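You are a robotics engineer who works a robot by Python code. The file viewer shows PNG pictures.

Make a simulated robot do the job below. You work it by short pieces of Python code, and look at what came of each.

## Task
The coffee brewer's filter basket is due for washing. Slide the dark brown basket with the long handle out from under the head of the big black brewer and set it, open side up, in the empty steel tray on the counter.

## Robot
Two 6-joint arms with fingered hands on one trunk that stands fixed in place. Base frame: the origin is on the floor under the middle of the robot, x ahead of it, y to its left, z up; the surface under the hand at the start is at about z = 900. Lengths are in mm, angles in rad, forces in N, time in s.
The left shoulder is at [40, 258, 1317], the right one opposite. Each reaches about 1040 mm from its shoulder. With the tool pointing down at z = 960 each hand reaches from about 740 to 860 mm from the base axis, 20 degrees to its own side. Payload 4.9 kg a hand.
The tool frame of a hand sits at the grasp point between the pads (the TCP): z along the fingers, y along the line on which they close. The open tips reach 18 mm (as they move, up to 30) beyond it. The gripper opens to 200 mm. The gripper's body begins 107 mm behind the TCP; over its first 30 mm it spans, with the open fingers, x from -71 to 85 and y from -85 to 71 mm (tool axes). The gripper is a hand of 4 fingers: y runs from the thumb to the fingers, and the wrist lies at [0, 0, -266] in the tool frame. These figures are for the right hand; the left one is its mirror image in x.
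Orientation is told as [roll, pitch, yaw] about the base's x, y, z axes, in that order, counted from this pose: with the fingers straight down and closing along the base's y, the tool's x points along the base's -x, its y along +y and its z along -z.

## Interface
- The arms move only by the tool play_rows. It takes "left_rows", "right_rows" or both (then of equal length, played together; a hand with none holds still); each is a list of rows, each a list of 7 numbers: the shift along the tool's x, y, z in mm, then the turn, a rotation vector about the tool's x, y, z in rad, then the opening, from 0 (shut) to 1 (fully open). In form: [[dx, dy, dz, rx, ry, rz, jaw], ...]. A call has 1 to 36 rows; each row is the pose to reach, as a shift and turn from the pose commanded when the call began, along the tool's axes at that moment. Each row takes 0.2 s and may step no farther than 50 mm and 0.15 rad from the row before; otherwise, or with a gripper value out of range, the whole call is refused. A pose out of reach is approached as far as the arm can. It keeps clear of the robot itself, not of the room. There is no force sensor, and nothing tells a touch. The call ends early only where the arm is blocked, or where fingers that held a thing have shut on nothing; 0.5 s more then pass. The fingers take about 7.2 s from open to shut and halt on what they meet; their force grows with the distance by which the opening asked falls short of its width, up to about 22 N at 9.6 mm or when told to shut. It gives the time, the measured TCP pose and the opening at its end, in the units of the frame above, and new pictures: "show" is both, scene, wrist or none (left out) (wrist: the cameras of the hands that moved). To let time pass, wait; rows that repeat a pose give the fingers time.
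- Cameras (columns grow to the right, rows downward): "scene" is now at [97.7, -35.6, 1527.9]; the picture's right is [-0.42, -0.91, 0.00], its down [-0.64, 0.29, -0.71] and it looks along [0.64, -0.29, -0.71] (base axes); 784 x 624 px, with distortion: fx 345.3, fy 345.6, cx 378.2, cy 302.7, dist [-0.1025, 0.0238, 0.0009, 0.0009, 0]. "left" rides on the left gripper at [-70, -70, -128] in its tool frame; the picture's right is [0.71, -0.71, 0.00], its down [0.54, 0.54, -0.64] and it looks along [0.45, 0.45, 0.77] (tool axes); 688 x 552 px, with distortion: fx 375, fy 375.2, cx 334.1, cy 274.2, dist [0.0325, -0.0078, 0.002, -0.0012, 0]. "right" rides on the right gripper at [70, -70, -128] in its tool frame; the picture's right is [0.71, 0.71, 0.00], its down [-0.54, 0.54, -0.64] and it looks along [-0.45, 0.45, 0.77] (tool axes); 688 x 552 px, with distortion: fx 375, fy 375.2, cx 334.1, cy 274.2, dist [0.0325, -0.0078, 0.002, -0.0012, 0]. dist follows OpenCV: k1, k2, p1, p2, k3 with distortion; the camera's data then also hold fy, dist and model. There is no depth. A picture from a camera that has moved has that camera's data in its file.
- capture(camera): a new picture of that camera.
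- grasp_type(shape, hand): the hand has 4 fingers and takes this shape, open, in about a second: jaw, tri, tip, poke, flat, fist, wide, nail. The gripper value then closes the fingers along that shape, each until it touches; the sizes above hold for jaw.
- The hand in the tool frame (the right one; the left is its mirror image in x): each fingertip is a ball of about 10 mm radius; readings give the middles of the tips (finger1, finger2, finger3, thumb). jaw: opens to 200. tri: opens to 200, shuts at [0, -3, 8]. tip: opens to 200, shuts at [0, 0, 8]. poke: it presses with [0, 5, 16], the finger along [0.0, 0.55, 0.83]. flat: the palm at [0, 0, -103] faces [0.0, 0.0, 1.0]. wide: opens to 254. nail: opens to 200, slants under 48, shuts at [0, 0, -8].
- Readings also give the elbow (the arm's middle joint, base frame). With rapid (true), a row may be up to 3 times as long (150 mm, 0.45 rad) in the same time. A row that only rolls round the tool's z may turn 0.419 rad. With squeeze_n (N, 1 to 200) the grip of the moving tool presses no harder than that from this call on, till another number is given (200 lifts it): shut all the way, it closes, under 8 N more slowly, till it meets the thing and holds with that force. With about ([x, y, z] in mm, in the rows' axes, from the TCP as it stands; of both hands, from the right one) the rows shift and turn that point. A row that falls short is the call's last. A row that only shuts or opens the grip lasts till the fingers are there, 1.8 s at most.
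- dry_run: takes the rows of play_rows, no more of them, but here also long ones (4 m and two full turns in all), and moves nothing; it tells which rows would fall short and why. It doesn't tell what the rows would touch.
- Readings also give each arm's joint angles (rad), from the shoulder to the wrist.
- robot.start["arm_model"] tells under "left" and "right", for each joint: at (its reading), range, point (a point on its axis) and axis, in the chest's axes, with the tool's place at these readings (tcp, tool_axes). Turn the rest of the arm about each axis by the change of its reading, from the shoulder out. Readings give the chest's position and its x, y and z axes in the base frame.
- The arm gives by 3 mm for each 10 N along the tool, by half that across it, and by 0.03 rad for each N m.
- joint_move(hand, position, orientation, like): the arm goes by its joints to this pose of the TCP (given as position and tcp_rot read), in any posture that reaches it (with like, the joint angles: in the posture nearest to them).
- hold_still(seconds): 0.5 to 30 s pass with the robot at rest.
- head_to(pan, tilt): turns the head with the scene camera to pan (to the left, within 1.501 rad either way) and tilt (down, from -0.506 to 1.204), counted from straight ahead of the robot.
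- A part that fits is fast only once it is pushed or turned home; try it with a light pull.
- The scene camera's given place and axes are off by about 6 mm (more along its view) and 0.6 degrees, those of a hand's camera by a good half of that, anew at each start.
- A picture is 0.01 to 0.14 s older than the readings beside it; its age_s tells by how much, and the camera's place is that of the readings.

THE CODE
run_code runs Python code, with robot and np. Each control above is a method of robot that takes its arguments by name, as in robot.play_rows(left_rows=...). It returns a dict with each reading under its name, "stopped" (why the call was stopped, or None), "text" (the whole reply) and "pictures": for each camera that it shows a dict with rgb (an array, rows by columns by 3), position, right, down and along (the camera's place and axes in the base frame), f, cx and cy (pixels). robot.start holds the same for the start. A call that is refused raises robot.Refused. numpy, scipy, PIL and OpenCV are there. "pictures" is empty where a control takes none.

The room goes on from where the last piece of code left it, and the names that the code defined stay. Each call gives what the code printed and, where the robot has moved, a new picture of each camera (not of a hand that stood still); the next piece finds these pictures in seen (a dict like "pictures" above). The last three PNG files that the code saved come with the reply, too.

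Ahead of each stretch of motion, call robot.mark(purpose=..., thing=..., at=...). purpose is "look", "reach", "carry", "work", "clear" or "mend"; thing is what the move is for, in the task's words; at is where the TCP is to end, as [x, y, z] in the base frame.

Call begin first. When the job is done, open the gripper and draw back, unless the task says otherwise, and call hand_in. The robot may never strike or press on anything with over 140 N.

Request:
begin()

```text
The code runs in /workdir/runs/start0.
clock: 0.0
left_position: [738.1, -5.7, 1156.7]
left_tcp_rot: [0.001, 0.0, -0.41]
left_width: 199.6
left_shape: jaw
left_fingertips: [[-110.5, -0.3, 7.6], [-0.6, 109.5, 8.0], [110.0, 0.7, 8.0], [0.2, -109.8, 8.4]]
left_joint angles: [1.367, -0.379, 0.0, 0.639, 1.077, -2.714, 2.656]
left_elbow: [387.3, 118.4, 1280.6]
right_position: [487.5, -553.6, 1177.6]
right_tcp_rot: [-0.002, 0.0, -0.409]
right_width: 199.8
right_shape: jaw
right_fingertips: [[109.0, -0.1, 8.3], [0.6, 109.5, 7.7], [-108.9, -0.1, 8.0], [-0.1, -109.5, 7.4]]
right_joint angles: [-0.105, 2.1, 0.0, 1.73, -1.564, 1.66, 1.62]
right_elbow: [91.3, -583.0, 1500.2]
chest position: [1.0, -0.4, 1317.1]
chest axes: [[1.0, 0.0, 0.0], [0.0, 1.0, 0.0], [0.0, 0.0, 1.0]]
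head pan, tilt: [-0.429, 0.785]
at 0 s; pictures: scene, right, left
```

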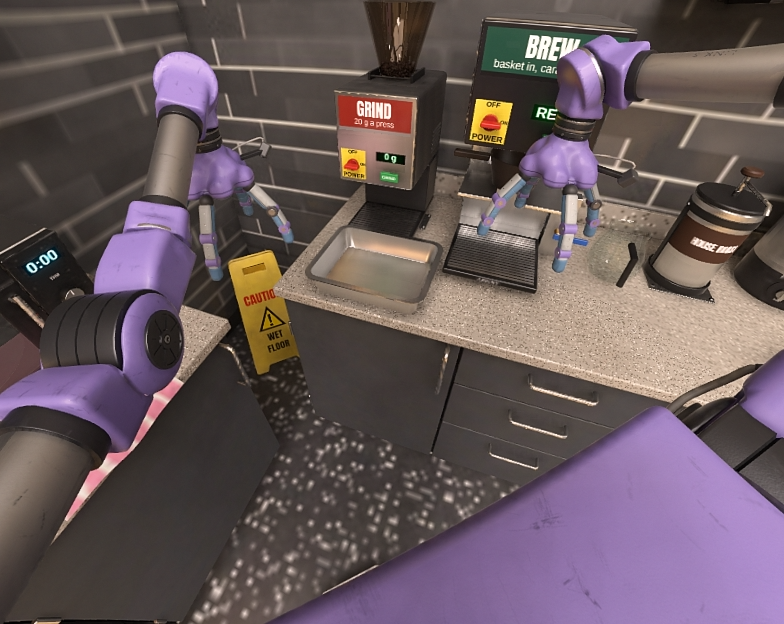

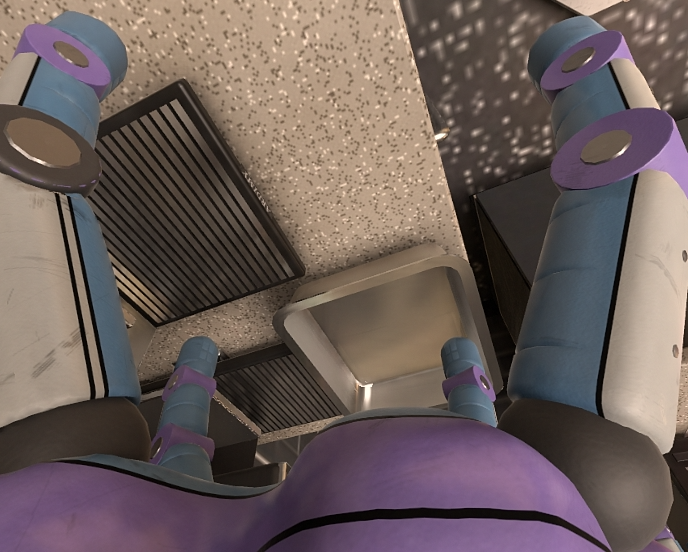

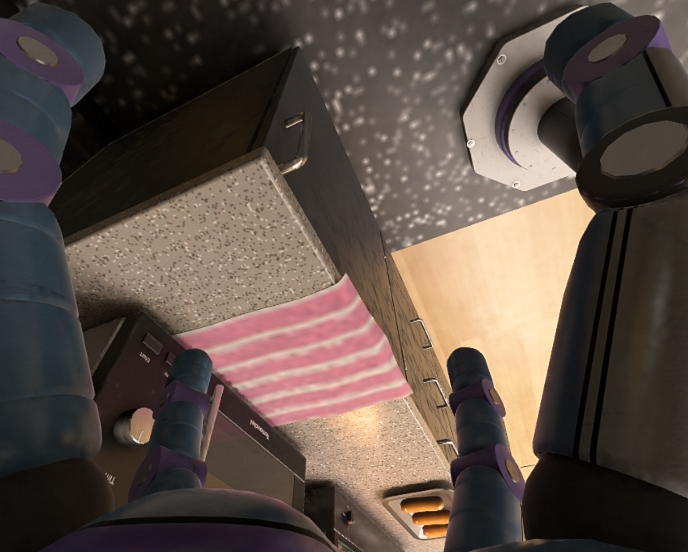

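```python
from PIL import Image
import cv2, json
st=robot.start
print(st.keys())
for k,v in st['pictures'].items():
    print(k,{a:(b if a!='rgb' else b.shape) for a,b in v.items()})
print(json.dumps(st['arm_model'],default=lambda o:o.tolist()))
im=st['pictures']['scene']['rgb']
Image.fromarray(im[60:330,400:680]).resize((1120,1080),Image.LANCZOS).save('z1.png')
Image.fromarray(im[120:340,270:520]).resize((1125,990),Image.LANCZOS).save('z2.png')
```

```text
dict_keys(['stopped', 'text', 'clock', 'left_position', 'left_tcp_rot', 'left_width', 'left_shape', 'left_fingertips', 'left_joint angles', 'left_elbow', 'right_position', 'right_tcp_rot', 'right_width', 'right_shape', 'right_fingertips', 'right_joint angles', 'right_elbow', 'chest position', 'chest axes', 'head pan, tilt', 'pictures', 'arm_model'])
scene {'position': array([  97.7,  -35.6, 1527.9]), 'right': array([-0.4162, -0.9093,  0.    ]), 'down': array([-0.6432,  0.2944, -0.7068]), 'along': array([ 0.6427, -0.2942, -0.7074]), 'f': 345.3, 'cx': 378.2, 'cy': 302.7, 'fy': 345.6, 'dist': array([-0.1025,  0.0238,  0.0009,  0.0009,  0.    ]), 'model': 'radial', 'age_s': 0.052, 'rgb': (624, 784, 3)}
right {'position': array([ 395.7, -589.5, 1305.6]), 'right': array([-3.669e-01,  9.303e-01, -1.000e-04]), 'down': array([0.7121, 0.2809, 0.6434]), 'along': array([ 0.5985,  0.2359, -0.7655]), 'f': 375.0, 'cx': 334.1, 'cy': 274.2, 'fy': 375.2, 'dist': array([ 0.0325, -0.0078,  0.002 , -0.0012,  0.    ]), 'model': 'radial', 'age_s': 0.053, 'rgb': (552, 688, 3)}
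left {'position': array([ 772. ,  -97.8, 1283.2]), 'right': array([-0.9307, -0.3658,  0.001 ]), 'down': array([-0.2798,  0.7134,  0.6425]), 'along': array([-0.2357,  0.5977, -0.7663]), 'f': 375.0, 'cx': 334.1, 'cy': 274.2, 'fy': 375.2, 'dist': array([ 0.0325, -0.0078,  0.002 , -0.0012,  0.    ]), 'model': 'radial', 'age_s': 0.046, 'rgb': (552, 688, 3)}
{"left": {"at": [1.36624, -0.37874, 0.0, 0.63862, 1.07704, -2.71346, 2.65709], "range": [[-1.15192, 2.96706], [-0.40143, 2.56563], [0.0, 0.0], [0.03491, 2.51327], [-2.86234, 2.86234], [-2.86234, 2.86234], [-3.00197, 3.00197]], "point": [[40.0, 181.6, 0.0], [40.0, 258.1, 0.0], [141.9, 216.7, -21.1], [386.2, 120.2, -38.3], [507.0, 75.1, -12.8], [737.4, -5.2, 104.2], [737.4, -5.1, 49.2]], "axis": [[0.0, -1.0, 0.0], [0.2031, 0.0, 0.9792], [0.0, 0.0, 0.0], [-0.362, -0.9292, 0.0751], [-0.8516, 0.2968, -0.4321], [-0.8636, -0.0648, 0.4999], [-0.0003, -0.0002, 1.0]], "slides": [false, false, false, false, false, false, false], "tcp": [737.4, -5.1, -161.6], "tool_axes": [[-0.9172, 0.3984, -0.0002], [0.3984, 0.9172, 0.0003], [0.0003, 0.0002, -1.0]]}, "right": {"at": [-0.10559, 2.09911, 0.0, 1.7298, -1.56312, 1.65998, 1.61949], "range": [[-1.15192, 2.96706], [-0.40143, 2.56563], [0.0, 0.0], [0.03491, 2.51327], [-2.86234, 2.86234], [-2.86234, 2.86234], [-3.00197, 3.00197]], "point": [[40.0, -181.7, 0.0], [40.0, -258.1, 0.0], [46.0, -354.8, 56.1], [92.4, -580.4, 183.6], [223.2, -590.9, 175.9], [486.6, -554.0, 126.3], [486.6, -554.0, 71.3]], "axis": [[0.0, -1.0, 0.0], [-0.9944, 0.0, 0.1054], [0.0, 0.0, 0.0], [0.091, 0.504, 0.8589], [0.9735, 0.1367, -0.1834], [0.3058, 0.8101, -0.5002], [0.0, 0.0, -1.0]], "slides": [false, false, false, false, false, false, false], "tcp": [486.6, -554.0, -139.4], "tool_axes": [[-0.9173, 0.3983, -0.0001], [0.3983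, 0.9173, 0.0], [0.0, 0.0, -1.0]]}}
at 0 s; pictures: z1.png, z2.png
```

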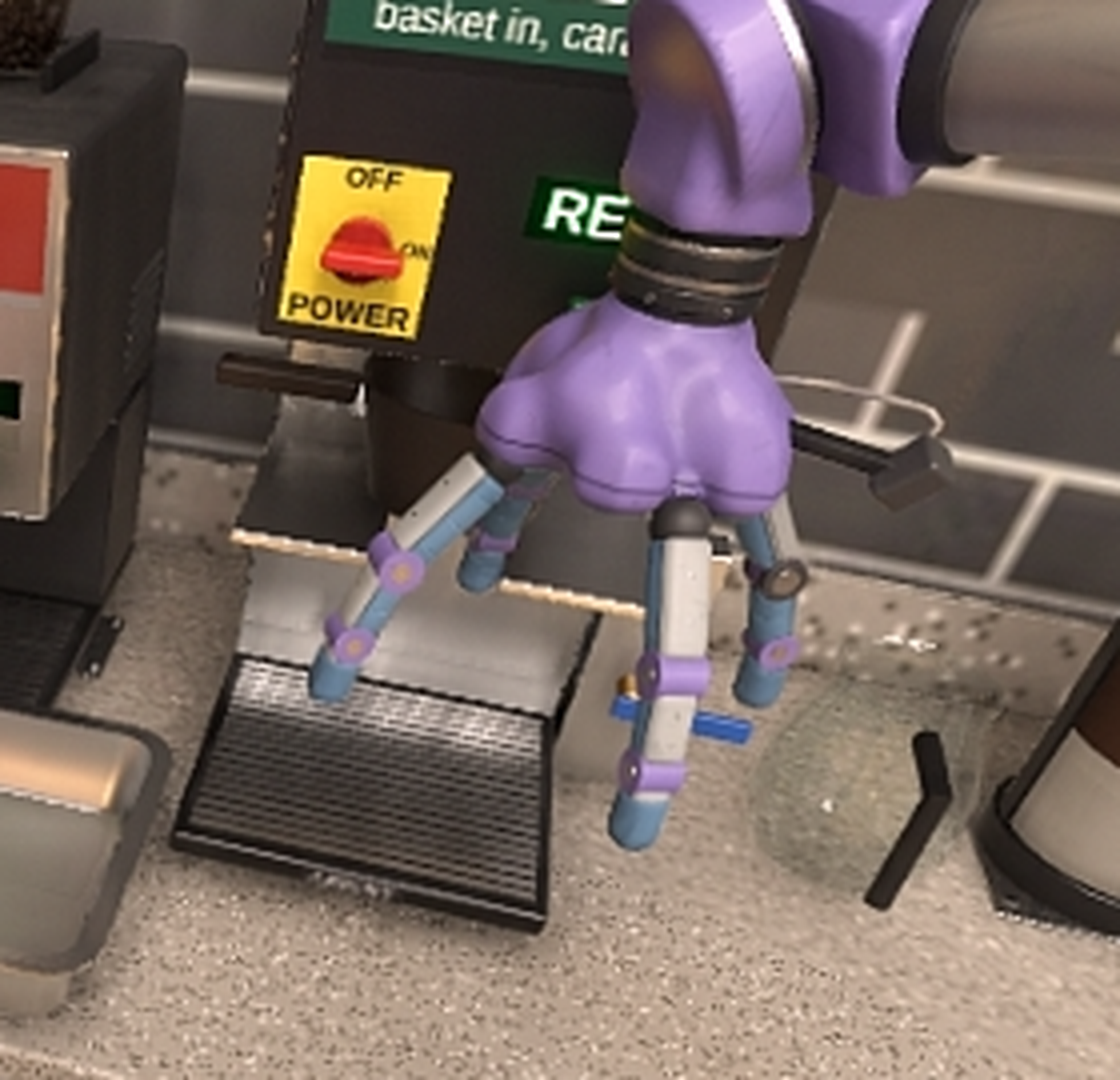

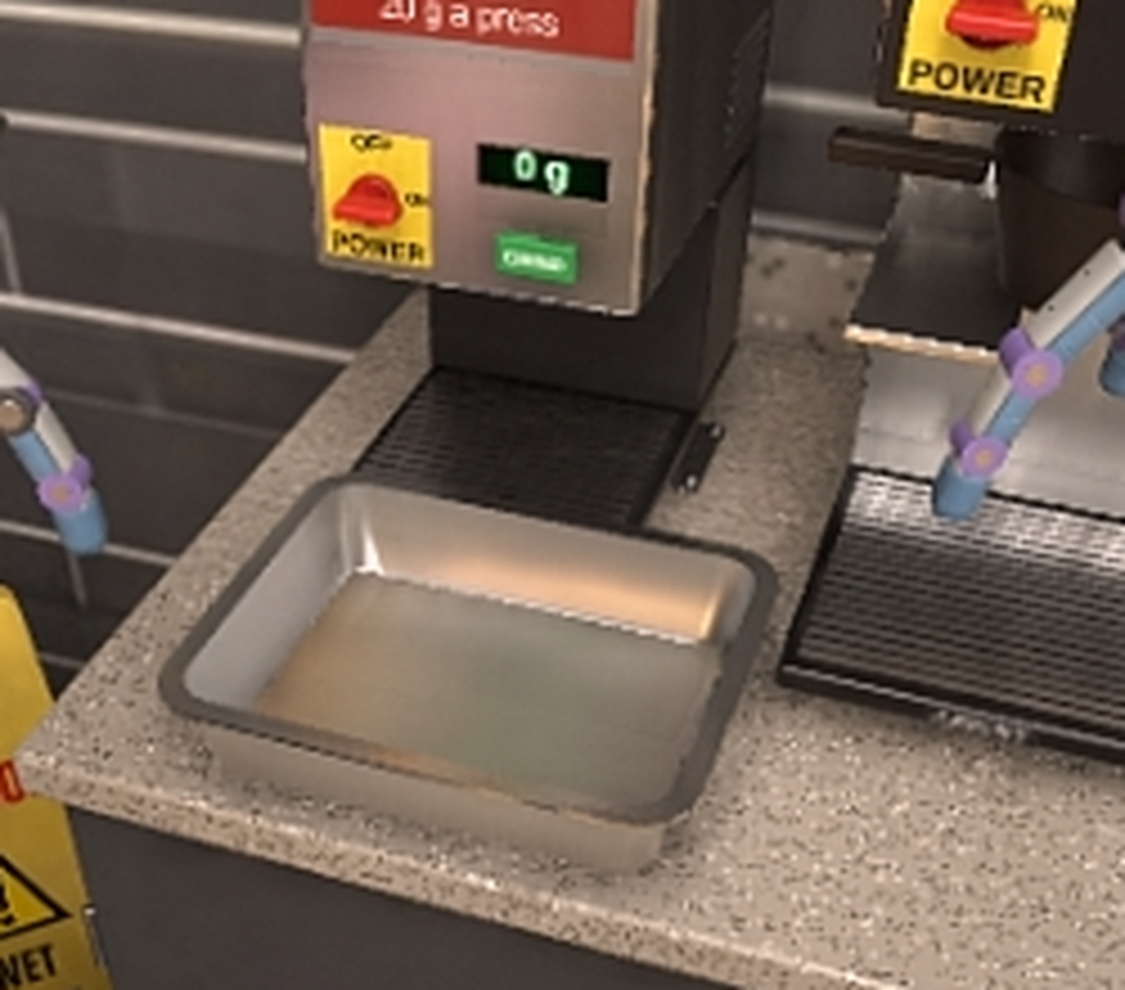

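```python
from scipy.spatial.transform import Rotation as Rot
np.set_printoptions(precision=2,suppress=True,linewidth=160)
def K(p): return np.array([[p['f'],0,p['cx']],[0,p['fy'],p['cy']],[0,0,1.]])
def ray(p,u,v):
    n=cv2.undistortPointsIter(np.array([[[u,v]]],float),K(p),np.array(p['dist'],float),None,None,(3,100,1e-9))[0,0]
    d=n[0]*np.array(p['right'])+n[1]*np.array(p['down'])+np.array(p['along'])
    return np.array(p['position'],float),d/np.linalg.norm(d)
def onz(p,u,v,z):
    o,d=ray(p,u,v); return o+d*(z-o[2])/d[2]
def proj(p,P):
    P=np.atleast_2d(np.array(P,float))-p['position']
    C=np.stack([P@p['right'],P@p['down'],P@p['along']],1)
    return cv2.projectPoints(C,np.zeros(3),np.zeros(3),K(p),np.array(p['dist'],float))[0][:,0]
def tri(*obs):
    A=np.zeros((3,3));b=np.zeros(3);rs=[]
    for p,u,v in obs:
        o,d=ray(p,u,v);M=np.eye(3)-np.outer(d,d);A+=M;b+=M@o;rs.append((o,M))
    X=np.linalg.solve(A,b)
    return X,[round(float(np.linalg.norm(M@(X-o))),1) for o,M in rs]
from PIL import ImageDraw
def zoom(p,x0,y0,x1,y1,s,name,pts=None,gamma=1.0,step=20,lines=None):
    im=p['rgb'][y0:y1,x0:x1]
    im=(255*(im/255.)**gamma).astype(np.uint8)
    I=Image.fromarray(im).resize((int((x1-x0)*s),int((y1-y0)*s)),Image.BICUBIC)
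    D=ImageDraw.Draw(I)
    f=lambda u,v:((u-x0+.5)*s,(v-y0+.5)*s)
    for u in range((x0//step+1)*step,x1,step):
        D.line([f(u,y0-.5),(f(u,y0)[0],10)],fill=(0,255,255));D.text((f(u,y0)[0]+2,10),str(u),fill=(0,255,255))
    for v in range((y0//step+1)*step,y1,step):
        D.line([f(x0-.5,v),(10,f(x0,v)[1])],fill=(0,255,255));D.text((12,f(x0,v)[1]-5),str(v),fill=(0,255,255))
    if pts is not None:
        for u,v in pts:
            a,b=f(u,v);D.ellipse([a-2,b-2,a+2,b+2],fill=(255,0,0))
    if lines is not None:
        for L in lines:
            D.line([f(u,v) for u,v in L],fill=(0,255,0),width=1)
    I.save(name)
S0=st['pictures']['scene'];R0=st['pictures']['right'];L0=st['pictures']['left']
zoom(S0,440,125,560,225,9,'z1.png',gamma=0.6,step=10)
zoom(R0,80,40,520,500,2.5,'z2.png',gamma=0.7)
for n,(u,v) in dict(cornerFL=(274,288),edge1=(470,339),edge2=(660,388),dripFL=(443,270),dripFR=(536,292),backL=(362,185)).items():
    print(n,onz(S0,u,v,900))
```

```text
cornerFL [837.22 -63.05 900.  ]
edge1 [ 469.54 -442.29  900.  ]
edge2 [ 174.59 -745.89  900.  ]
dripFL [ 711.1  -519.66  900.  ]
dripFR [ 527.72 -702.64  900.  ]
backL [1295.94 -513.11  900.  ]
at 0 s; pictures: z1.png, z2.png
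```

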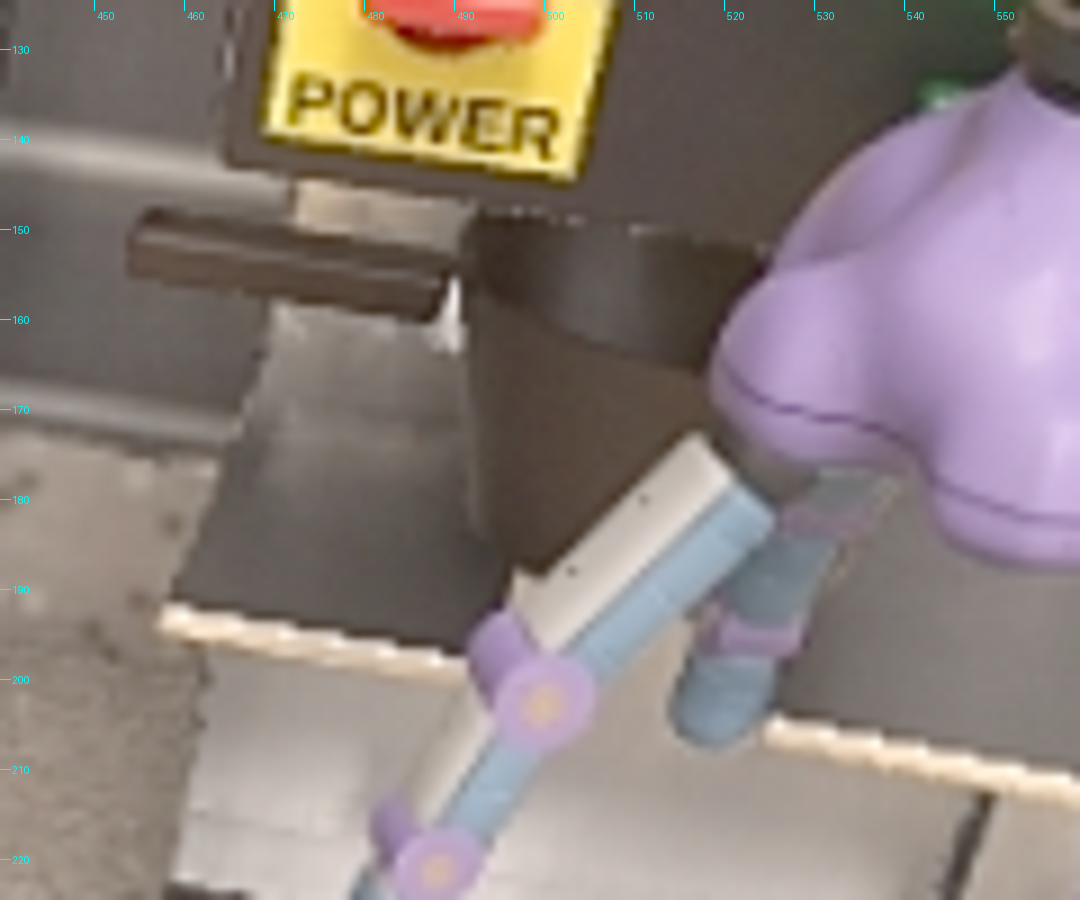

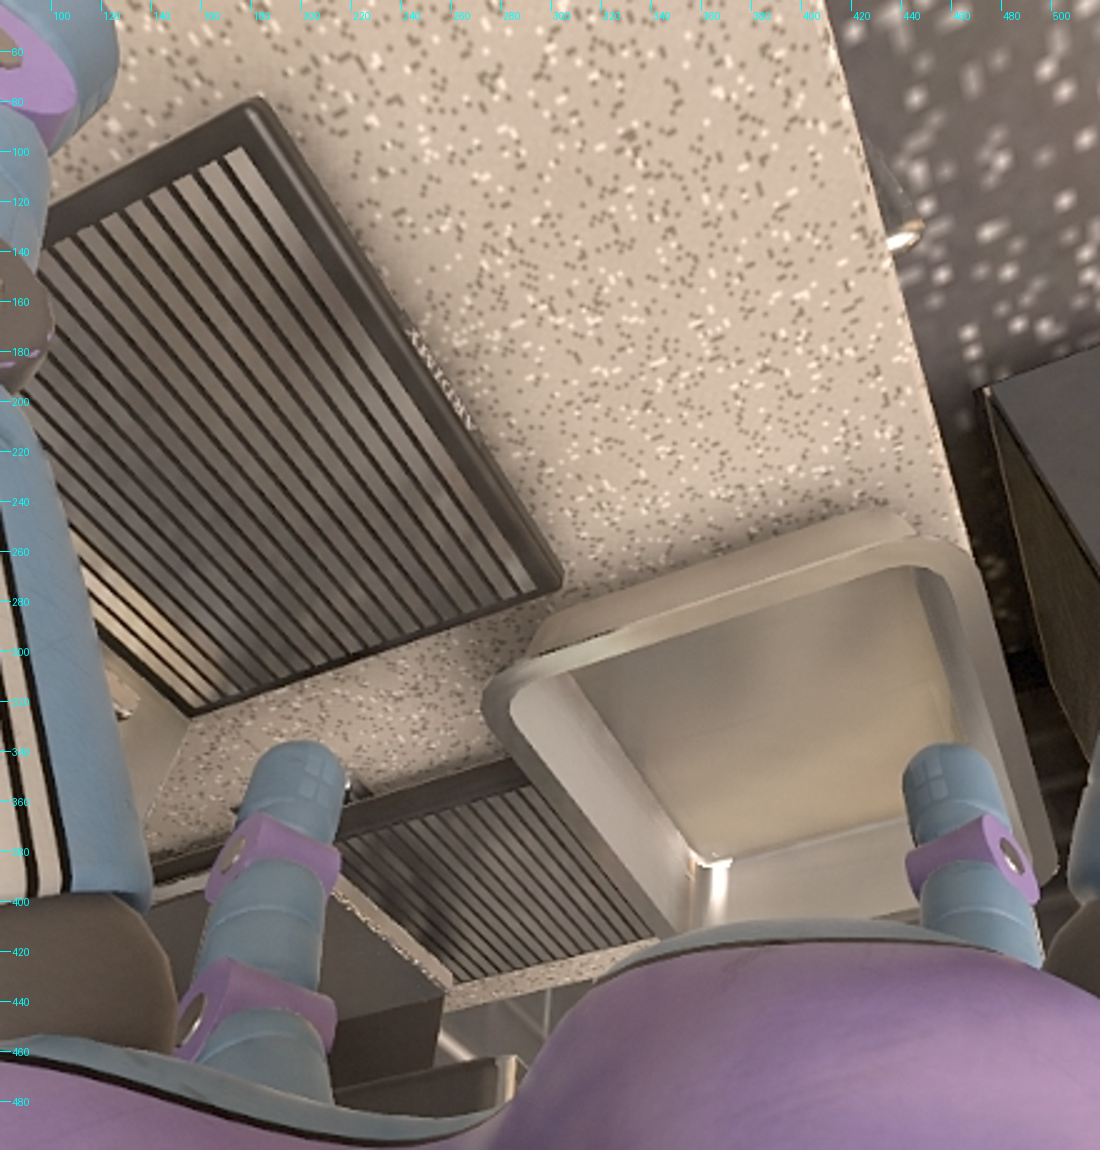

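```python
zoom(S0,290,200,450,325,7,'z1.png',gamma=0.8,step=10)
zoom(S0,430,180,600,305,7,'z2.png',gamma=0.7,step=10)
zoom(S0,450,0,660,160,5.5,'z3.png',gamma=0.6,step=10)
print(tri((S0,443.5,269.5),(R0,302,274)))
print(tri((S0,536,290.5),(R0,181,79)))
print(tri((S0,459,224),(R0,156,326)))
print(tri((S0,352,247),(R0,364,385)))
```

```text
(array([ 706.14, -512.01,  916.64]), [7.2, 7.2])
(array([ 527.61, -692.46,  912.93]), [4.1, 4.1])
(array([ 874.93, -680.34,  924.06]), [5.9, 5.9])
(array([ 921.03, -322.64,  908.75]), [6.4, 6.4])
at 0 s; pictures: z1.png, z2.png, z3.png
```

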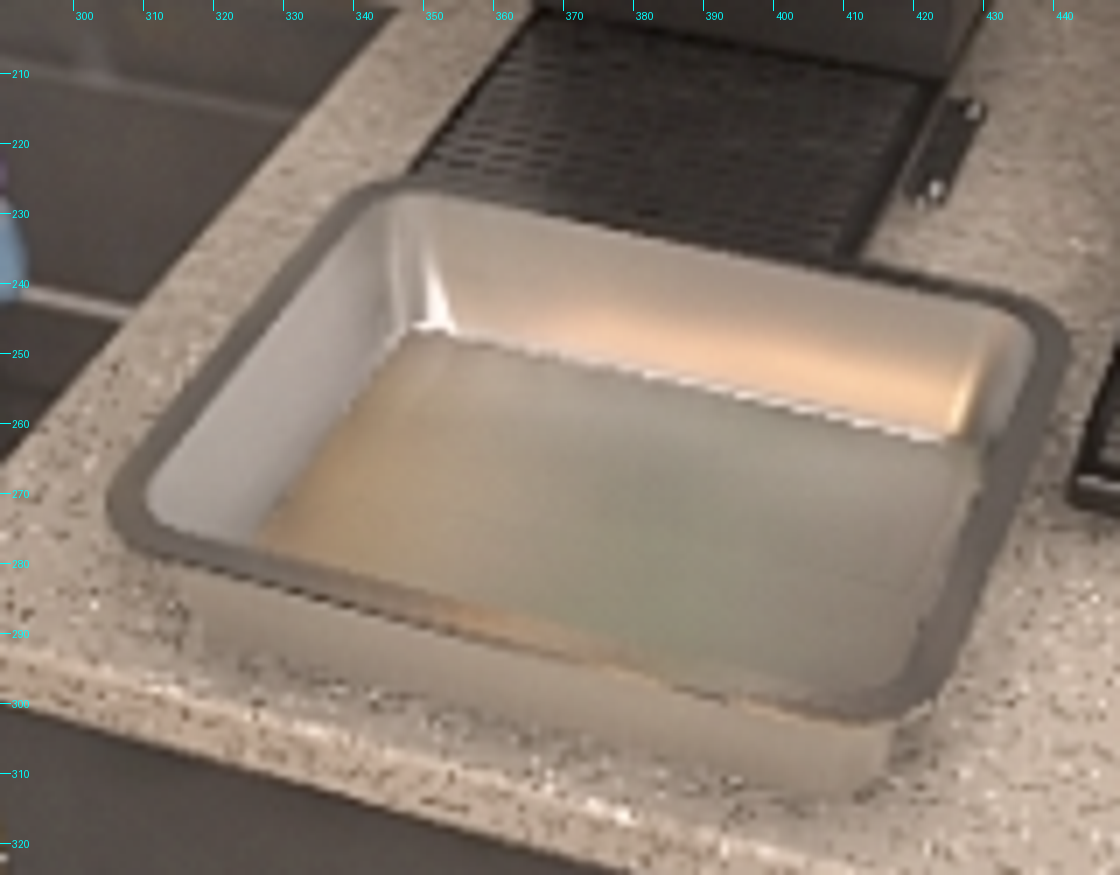

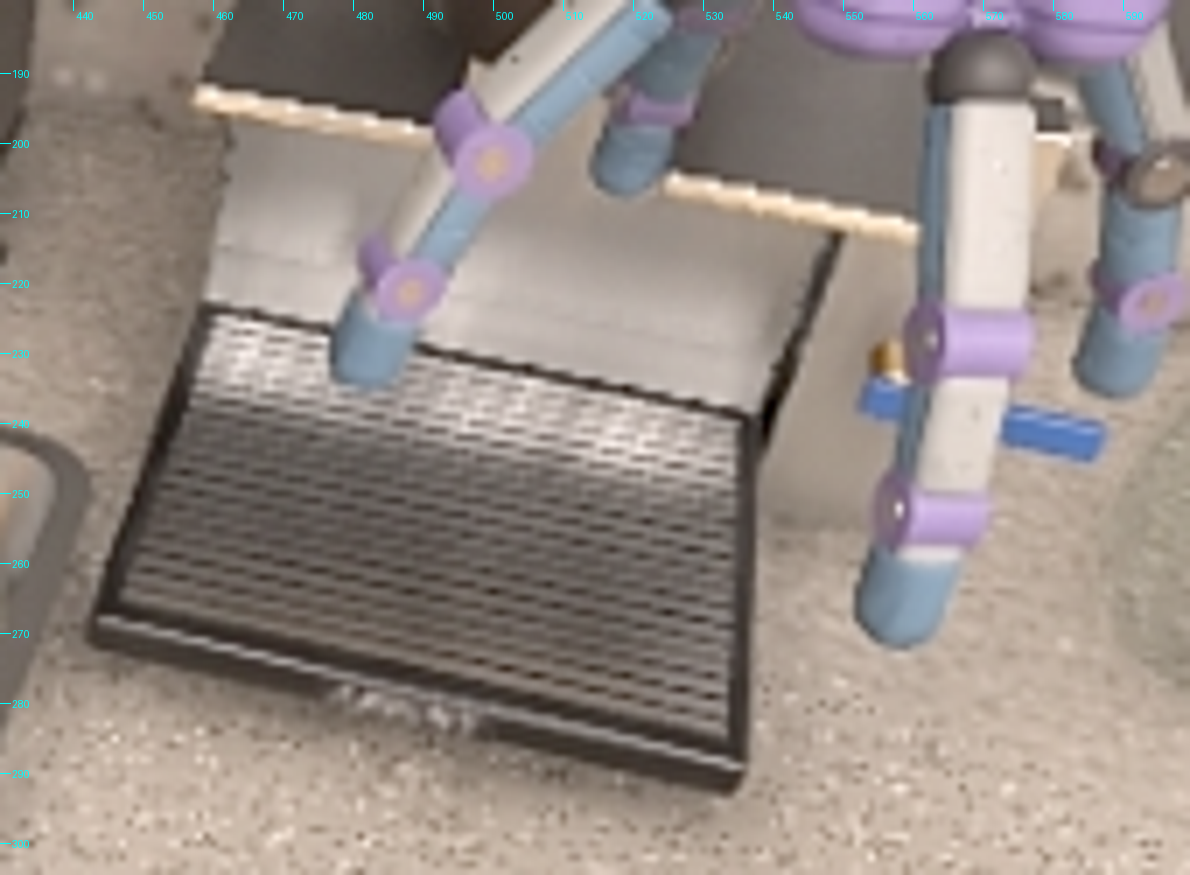

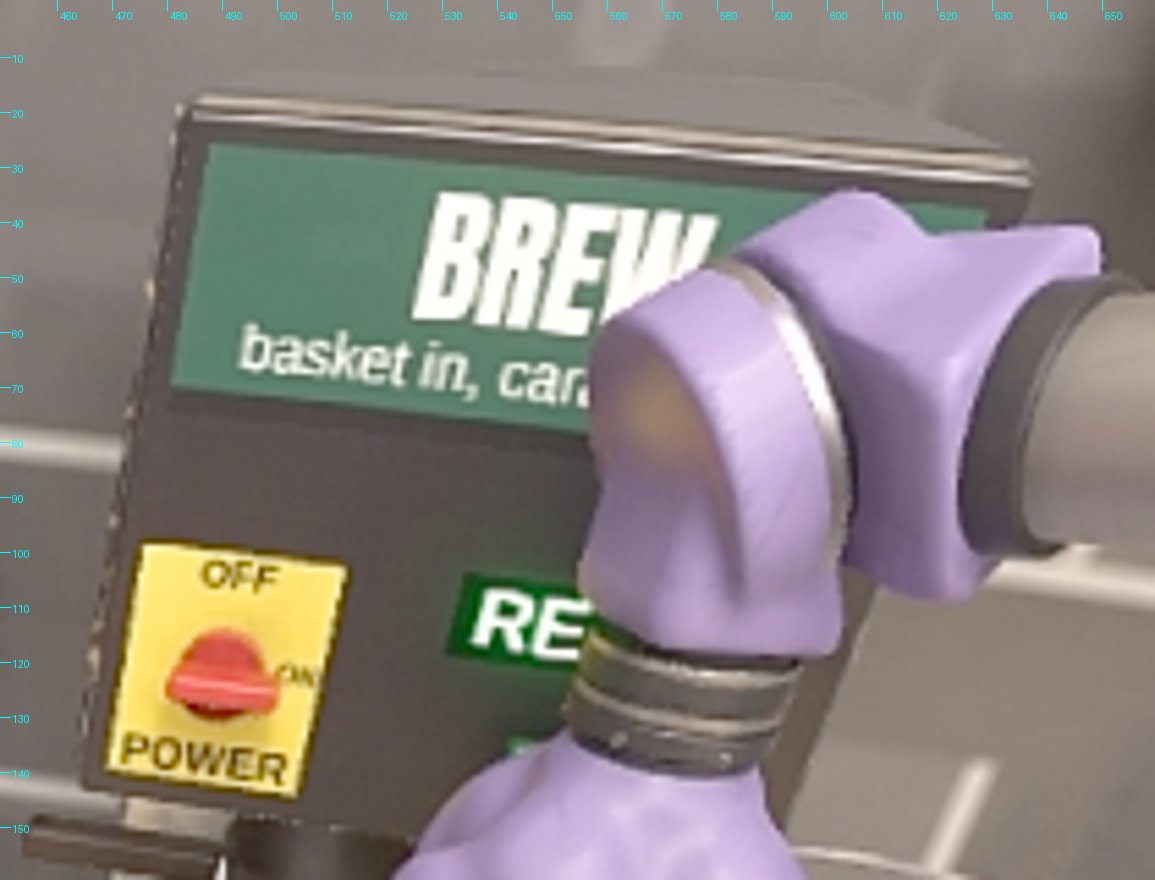

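```python
th=np.radians(-44.3)
N=np.array([np.cos(th),np.sin(th),0]);U=np.array([-np.sin(th),np.cos(th),0]);Z=np.array([0,0,1.])
CF=np.stack([N,U,Z],1)
loc=lambda P:np.array(P)@CF
bas=lambda p:np.array(p)@CF.T
def onp(p,u,v,ax,val):
    o,d=ray(p,u,v);o=loc(o);d=loc(d);return o+d*(val-o[ax])/d[ax]
print('cam',loc(S0['position']),'R',loc(st['right_position']),'L',loc(st['left_position']),'shR',loc([40,-258,1317]),'shL',loc([40,258,1317]))
for n,(u,v) in dict(dFL=(443,267.5),dFR=(536.5,289),dBL=(458.5,223),dBR=(538,238.5)).items(): print(n,onp(S0,u,v,2,915))
for uu in (120,127,135):
  print(uu)
  for n,(u,v) in dict(headBL=(464.5,143),headTL=(483,19),shelfFL=(458,192),shelfFLb=(457.5,194.5),shelfBL=(466,172)).items(): print(n,onp(S0,u,v,1,uu))
for n,(u,v) in dict(headTR=(637,31)).items(): print(n,onp(S0,u,v,1,-133))
for nn in (880,900,920,940,960):
  print(nn,[onp(S0,u,v,0,nn) for u,v in [(454,150.5),(454,155),(488,155.5),(487.5,160.5),(491,152),(517,166)]])
for z in (950,960):
  print('tray',[onp(S0,u,v,2,z) for u,v in [(343,224),(445,243),(419,305),(301,275)]])
  print('trayR',[onp(R0,u,v,2,z) for u,v in [(266,311),(462,246),(503,388)]])
print('bottom',[onp(S0,u,v,2,903) for u,v in [(348,246),(430,263.5),(326,277)]])
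```

```text
cam [  94.79   42.76 1527.9 ] R [ 735.54  -55.73 1177.6 ] L [ 532.23  511.42 1156.7 ] shR [ 208.82 -156.71 1317.  ] shL [-151.56  212.59 1317.  ]
dFL [864.14 125.07 915.  ]
dFR [ 862.73 -131.11  915.  ]
dBL [1111.58  124.87  915.  ]
dBR [1114.15 -131.36  915.  ]
120
headBL [ 846.05  120.   1267.11]
headTL [ 836.67  120.   1484.19]
shelfFL [ 876.48  120.   1139.93]
shelfFLb [ 874.39  120.   1134.38]
shelfBL [1001.15  120.   1138.49]
127
headBL [ 914.14  127.   1243.48]
headTL [ 903.9   127.   1480.23]
shelfFL [ 947.32  127.   1104.78]
shelfFLb [ 945.04  127.   1098.72]
shelfBL [1083.29  127.   1103.2 ]
135
headBL [ 991.94  135.   1216.47]
headTL [ 980.73  135.   1475.71]
shelfFL [1028.28  135.   1064.59]
shelfFLb [1025.78  135.   1057.97]
shelfBL [1177.16  135.   1062.87]
headTR [ 896.43 -133.   1480.75]
880 [array([ 880.  ,  143.98, 1235.59]), array([ 880.  ,  142.56, 1225.49]), array([ 880.  ,   68.49, 1235.84]), array([ 880.  ,   67.36, 1224.68]), array([ 880.  ,   63.71, 1244.41]), array([ 880.  ,    2.82, 1223.09])]
900 [array([ 900.  ,  146.56, 1228.15]), array([ 900.  ,  145.11, 1217.79]), array([ 900.  ,   69.15, 1228.4 ]), array([ 900.  ,   67.99, 1216.96]), array([ 900.  ,   64.24, 1237.19]), array([ 900.  ,    1.81, 1215.33])]
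920 [array([ 920.  ,  149.14, 1220.7 ]), array([ 920.  ,  147.65, 1210.09]), array([ 920.  ,   69.8 , 1220.96]), array([ 920.  ,   68.61, 1209.23]), array([ 920.  ,   64.78, 1229.97]), array([ 920.  ,    0.79, 1207.56])]
940 [array([ 940.  ,  151.72, 1213.26]), array([ 940.  ,  150.19, 1202.38]), array([ 940.  ,   70.46, 1213.52]), array([ 940.  ,   69.24, 1201.51]), array([ 940.  ,   65.31, 1222.75]), array([ 940.  ,   -0.23, 1199.8 ])]
960 [array([ 960.  ,  154.3 , 1205.81]), array([ 960.  ,  152.73, 1194.68]), array([ 960.  ,   71.12, 1206.08]), array([ 960.  ,   69.87, 1193.79]), array([ 960.  ,   65.85, 1215.53]), array([ 960.  ,   -1.25, 1192.04])]
tray [array([925.24, 455.8 , 950.  ]), array([932.32, 138.17, 950.  ]), array([663.6, 144.5, 950. ]), array([666.43, 459.9 , 950.  ])]
trayR [array([927.49, 148.5 , 950.  ]), array([664.14, 148.79, 950.  ]), array([663.88, 462.8 , 950.  ])]
tray [array([910.87, 448.65, 960.  ]), array([917.83, 136.52, 960.  ]), array([653.76, 142.73, 960.  ]), array([656.54, 452.68, 960.  ])]
trayR [array([920.95, 140.23, 960.  ]), array([665.01, 140.52, 960.  ]), array([664.75, 445.69, 960.  ])]
bottom [array([883.16, 423.77, 903.  ]), array([884.26, 166.12, 903.  ]), array([728.62, 423.57, 903.  ])]
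at 0 s; pictures: none, as the robot has not moved
```

```python
zoom(S0,320,50,470,250,5.5,'z1.png',gamma=0.6,step=10)
zoom(S0,465,100,655,280,6,'z2.png',gamma=0.8,step=10)
zoom(S0,150,100,310,290,6,'z3.png',gamma=0.8,step=10)
print('grinder drip',[onp(S0,u,v,2,915) for u,v in [(367,200),(425,211),(412,236.5)]])
print('grinder drip R',[onp(R0,u,v,2,915) for u,v in [(261,433),(342,415),(285,347)]])
```

```text
grinder drip [array([1152.03,  464.56,  915.  ]), array([1147.72,  248.02,  915.  ]), array([981.8 , 248.38, 915.  ])]
grinder drip R [array([1144.81,  485.14,  915.  ]), array([963.32, 490.45, 915.  ]), array([964.99, 261.73, 915.  ])]
at 0 s; pictures: z1.png, z2.png, z3.png
```

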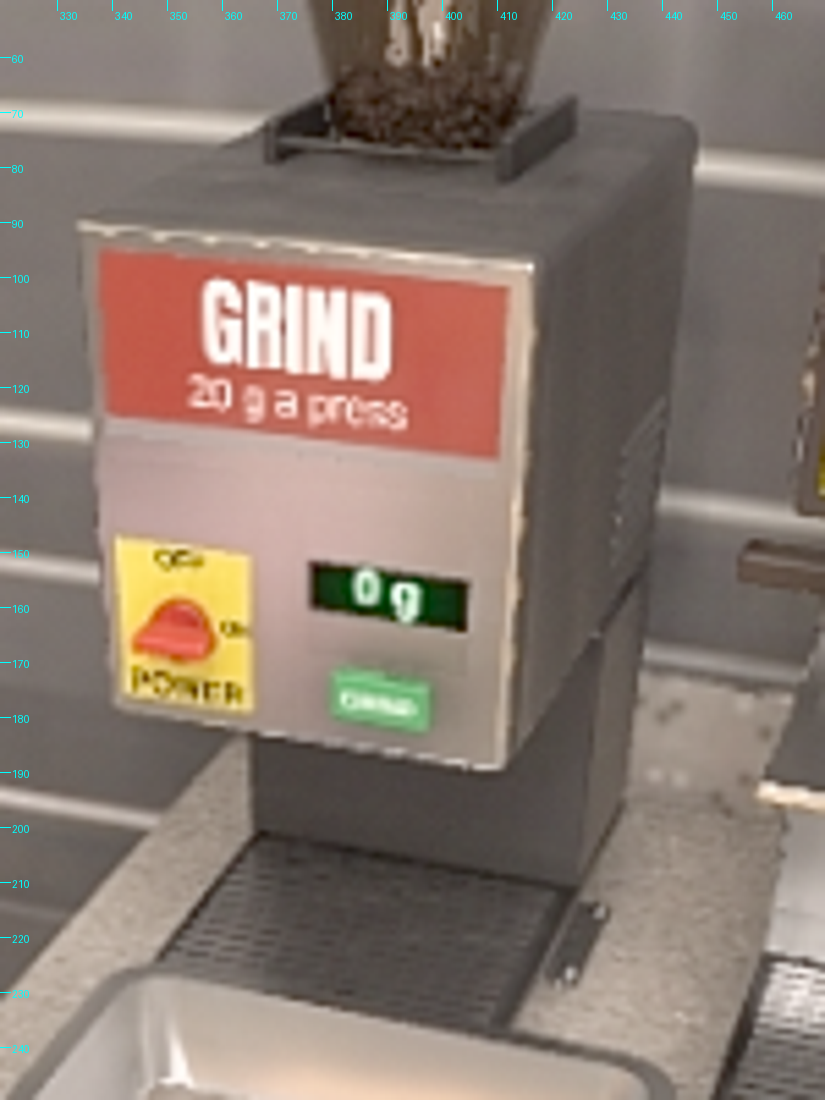

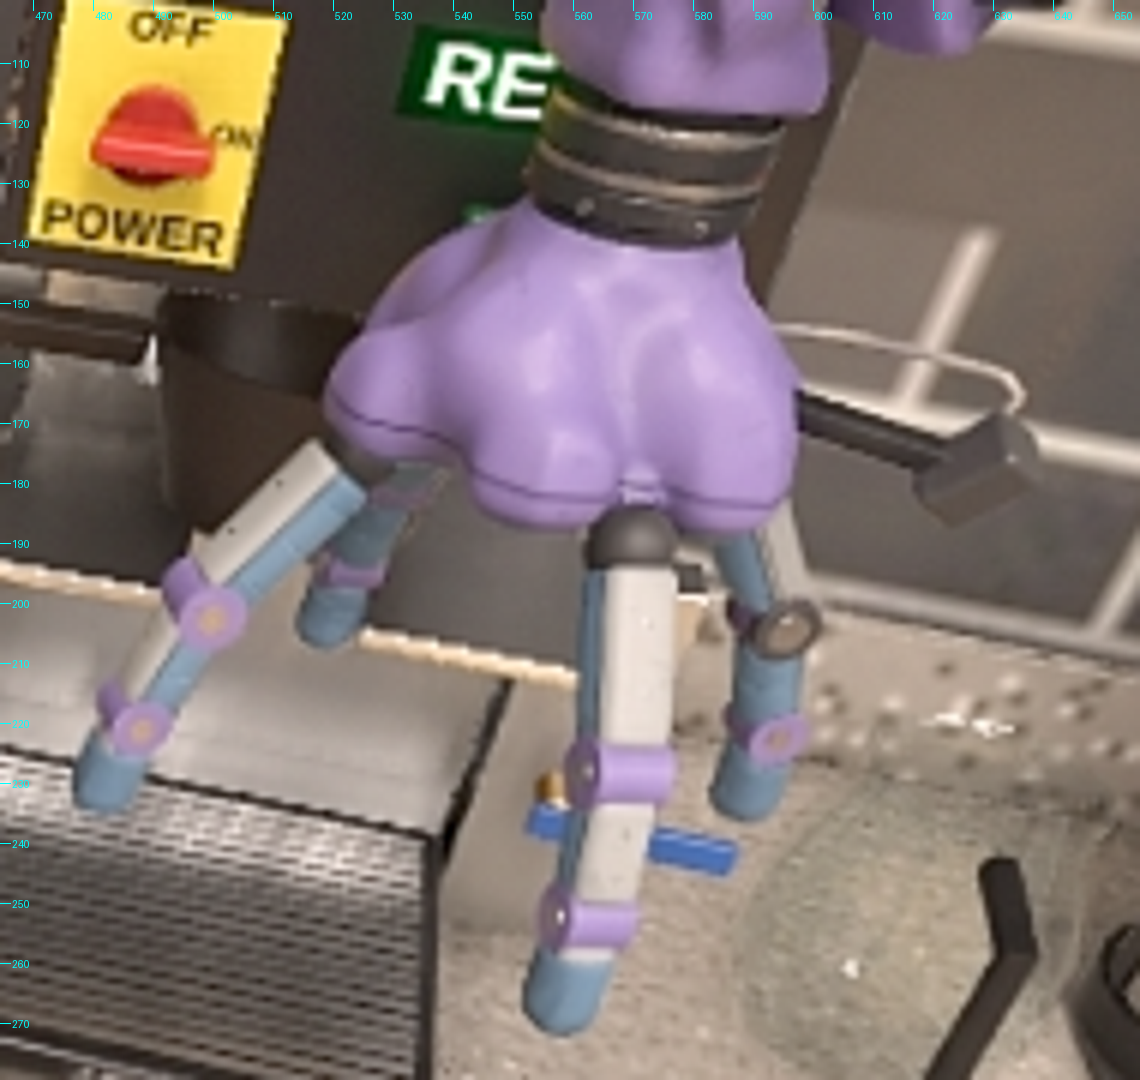

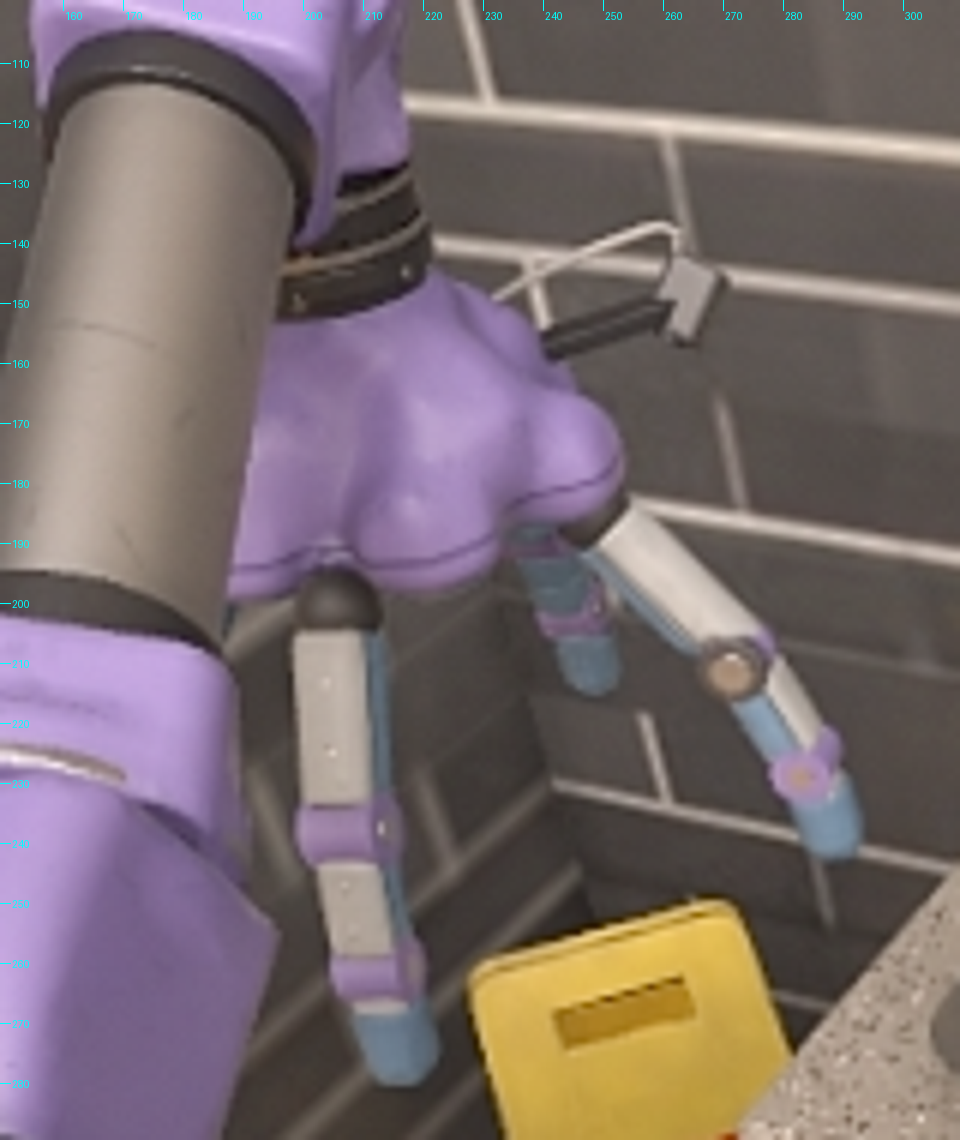

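```python
print('grinder head',[onp(S0,u,v,1,250) for u,v in [(411,189),(416.5,97.5),(446,72),(436,153)]],[onp(S0,u,v,1,470) for u,v in [(334,90),(341,178)]])
R00=np.diag([-1.,1,-1])
def Rof(rpy): return Rot.from_euler('xyz',rpy).as_matrix()@R00
def rpyof(R): return Rot.from_matrix(R@R00).as_euler('xyz')
Rr=Rof(st['right_tcp_rot']);Pr=np.array(st['right_position'])
print(Rr)
def ontool(p,u,v,P,R,ax,val):
    o,d=ray(p,u,v);o=R.T@(o-P);d=R.T@d;return o+d*(val-o[ax])/d[ax]
print('tips proj',proj(S0,Pr+np.array(st['right_fingertips'])@Rr.T))
Rl=Rof(st['left_tcp_rot']);Pl=np.array(st['left_position'])
print('tips proj L',proj(S0,Pl+np.array(st['left_fingertips'])@Rl.T))
for n,(u,v,x) in dict(tip=(481.8,229.8,0),dip=(488,221,11),pip=(499.7,202.8,12),mcp=(525,172,0)).items(): print(n,ontool(S0,u,v,Pr,Rr,0,x))
for n,(u,v,ax,x) in dict(dip=(70,53,0,10.5),pip=(37,141,0,12),dip1=(577,58,1,-10.5),pip1=(606,147,1,-12),dip2=(484,380,0,10.5)).items(): print(n,ontool(R0,u,v,Pr,Rr,ax,x))
AM=st['arm_model'];CH=np.array(st['chest position'])
def fk(q,h='right',full=False):
    m=AM[h];R=np.eye(3);t=np.zeros(3);pts=[]
    for i in range(7):
        a=np.array(m['axis'][i]);p=np.array(m['point'][i]);pts.append(R@p+t+CH)
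        if np.linalg.norm(a)<.5: continue
        Ri=Rot.from_rotvec(a/np.linalg.norm(a)*(q[i]-m['at'][i])).as_matrix()
        t=t+R@(p-Ri@p);R=R@Ri
    P=R@np.array(m['tcp'])+t+CH;Rt=R@np.array(m['tool_axes']).T
    return (P,Rt,np.array(pts)) if full else (P,Rt)
from scipy.optimize import least_squares
idx=[0,1,3,4,5,6]
def ik(P,R,q0,h='right'):
    rg=np.array(AM[h]['range'])[idx]
    def f(x):
        q=np.zeros(7);q[idx]=x;p,r=fk(q,h)
        return np.r_[p-P,300*Rot.from_matrix(r@R.T).as_rotvec()]
    s=least_squares(f,np.clip(np.array(q0)[idx],rg[:,0]+1e-4,rg[:,1]-1e-4),bounds=(rg[:,0],rg[:,1]),max_nfev=60)
    q=np.zeros(7);q[idx]=s.x;return q,np.linalg.norm(s.fun)
q0=np.array(st['right_joint angles']);print(fk(q0,full=True))
```

```text
grinder head [array([ 933.21,  250.  , 1097.76]), array([ 928.01,  250.  , 1325.38]), array([1270.72,  250.  , 1321.66]), array([1247.77,  250.  , 1081.72])] [array([ 959.9 ,  470.  , 1318.66]), array([ 964.08,  470.  , 1081.32])]
[[-0.92  0.4  -0.  ]
 [ 0.4   0.92 -0.  ]
 [ 0.   -0.   -1.  ]]
tips proj [[558.42 260.68]
 [481.95 225.66]
 [518.97 198.57]
 [588.97 226.14]]
tips proj L [[245.29 206.62]
 [178.55 236.33]
 [212.47 270.26]
 [284.99 233.7 ]]
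tip [  0.   107.65  17.49]
dip [ 11.   103.86  -9.11]
pip [ 12.    90.78 -47.69]
mcp [   0.     54.58 -101.18]
dip [  10.5  -102.27  -20.14]
pip [ 12.   -89.75 -57.35]
dip1 [ 99.89 -10.5  -16.51]
pip1 [ 87.09 -12.   -55.5 ]
dip2 [ 10.5   92.15 -21.4 ]
(array([ 487.7 , -554.63, 1178.19]), array([[-0.92,  0.4 ,  0.  ],
       [ 0.4 ,  0.92, -0.  ],
       [-0.  , -0.  , -1.  ]]), array([[  41.  , -182.1 , 1317.1 ],
       [  41.  , -258.5 , 1317.1 ],
       [  46.98, -355.15, 1373.29],
       [  93.32, -580.63, 1501.02],
       [ 224.13, -591.1 , 1493.39],
       [ 487.54, -554.18, 1443.89],
       [ 487.58, -554.27, 1388.89]]))
at 0 s; pictures: none, as the robot has not moved
```

```python
def hand_R(yaw,pitch,cam):
    # yaw,pitch in deg (counter frame); cam: angle of camera about approach axis, 0=up, 90=left, -90=right
    y,p,c=np.radians([yaw,pitch,cam])
    a=np.array([np.cos(y)*np.cos(p),np.sin(y)*np.cos(p),-np.sin(p)])
    l=np.array([-np.sin(y),np.cos(y),0]);up=np.cross(a,l)
    cd=np.cos(c)*up+np.sin(c)*l
    e=np.cross(a,cd)  # (x+y)/sqrt2
    x=(cd+e)/2**.5;yy=(e-cd)/2**.5
    return CF@np.stack([x,yy,a],1)
rng=np.random.default_rng(0)
def allik(P,R,n=25):
    rg=np.array(AM['right']['range']);out=[]
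    for i in range(n):
        q,e=ik(P,R,rng.uniform(rg[:,0],rg[:,1]) if i else q0)
        if e<1 and not any(np.abs(q-o).max()<.05 for o in out): out.append(q)
    return out
print('start cam dir',loc(Rr@np.array([1,-1,0])/2**.5),np.linalg.det(hand_R(0,0,0)))
for name,p,y,pi in [('pre',[850,160,1190],-12,5),('grasp',[997,127,1183],-12,5),('place',[790,380,990],0,20),('place2',[740,360,990],40,20)]:
    for cam in (90,-90):
        for q in allik(bas(p),hand_R(y,pi,cam)):
            print(name,cam,q,'elbow',loc(fk(q,full=True)[2][3]))
zoom(R0,0,0,140,130,7,'z1.png',step=10)
zoom(R0,510,0,650,130,7,'z2.png',step=10)
zoom(R0,150,320,510,420,3.5,'z3.png',step=10)
print(proj(R0,Pr+np.array(st['right_fingertips'])@Rr.T))
```

```text
start cam dir [-0.41 -0.91  0.  ] 0.9999999999999998
pre 90 [ 0.46  0.    0.    1.76 -0.72 -1.39  1.98] elbow [350.58 -19.88 997.87]
pre 90 [ 0.46  0.    0.    1.76  1.63  1.39 -1.95] elbow [350.5  -19.79 997.88]
pre -90 [0.46 0.   0.   1.76 1.63 1.39 1.19] elbow [350.51 -19.77 997.89]
pre -90 [ 0.46  0.    0.    1.76 -0.72 -1.39 -1.16] elbow [350.59 -19.86 997.88]
grasp 90 [ 0.66  0.27  0.    1.38 -0.58 -1.24  2.09] elbow [ 455.15  -54.31 1052.98]
grasp 90 [ 0.66  0.27  0.    1.38  1.88  1.24 -1.74] elbow [ 455.1   -54.22 1052.96]
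grasp -90 [0.66 0.27 0.   1.38 1.88 1.24 1.4 ] elbow [ 455.1   -54.2  1052.98]
grasp -90 [ 0.66  0.27  0.    1.38 -0.58 -1.24 -1.06] elbow [ 455.16  -54.29 1052.99]
place 90 [ 0.56 -0.28  0.    1.2  -0.92 -1.2   2.19] elbow [ 292.95   70.66 1030.94]
place 90 [ 0.56 -0.28  0.    1.2   1.56  1.2  -1.61] elbow [ 292.91   70.7  1030.96]
place -90 [ 0.56 -0.28  0.    1.2   1.56  1.2   1.53] elbow [ 292.92   70.71 1030.97]
place -90 [ 0.56 -0.28  0.    1.2  -0.92 -1.2  -0.95] elbow [ 292.96   70.67 1030.95]
place2 90 [ 0.21 -0.05  0.    1.75  0.08 -0.86  1.1 ] elbow [275.12 -64.76 959.77]
place2 90 [ 0.21 -0.05  0.    1.75  2.77  0.86 -2.49] elbow [274.99 -64.63 959.78]
place2 -90 [ 0.21 -0.05  0.    1.75  0.08 -0.86 -2.04] elbow [275.12 -64.74 959.78]
place2 -90 [ 0.21 -0.05  0.    1.75  2.77  0.86  0.65] elbow [274.98 -64.61 959.79]
[[581.34  44.27]
 [468.94 355.89]
 [199.52 355.94]
 [ 79.55  43.79]]
at 0 s; pictures: z1.png, z2.png, z3.png
```

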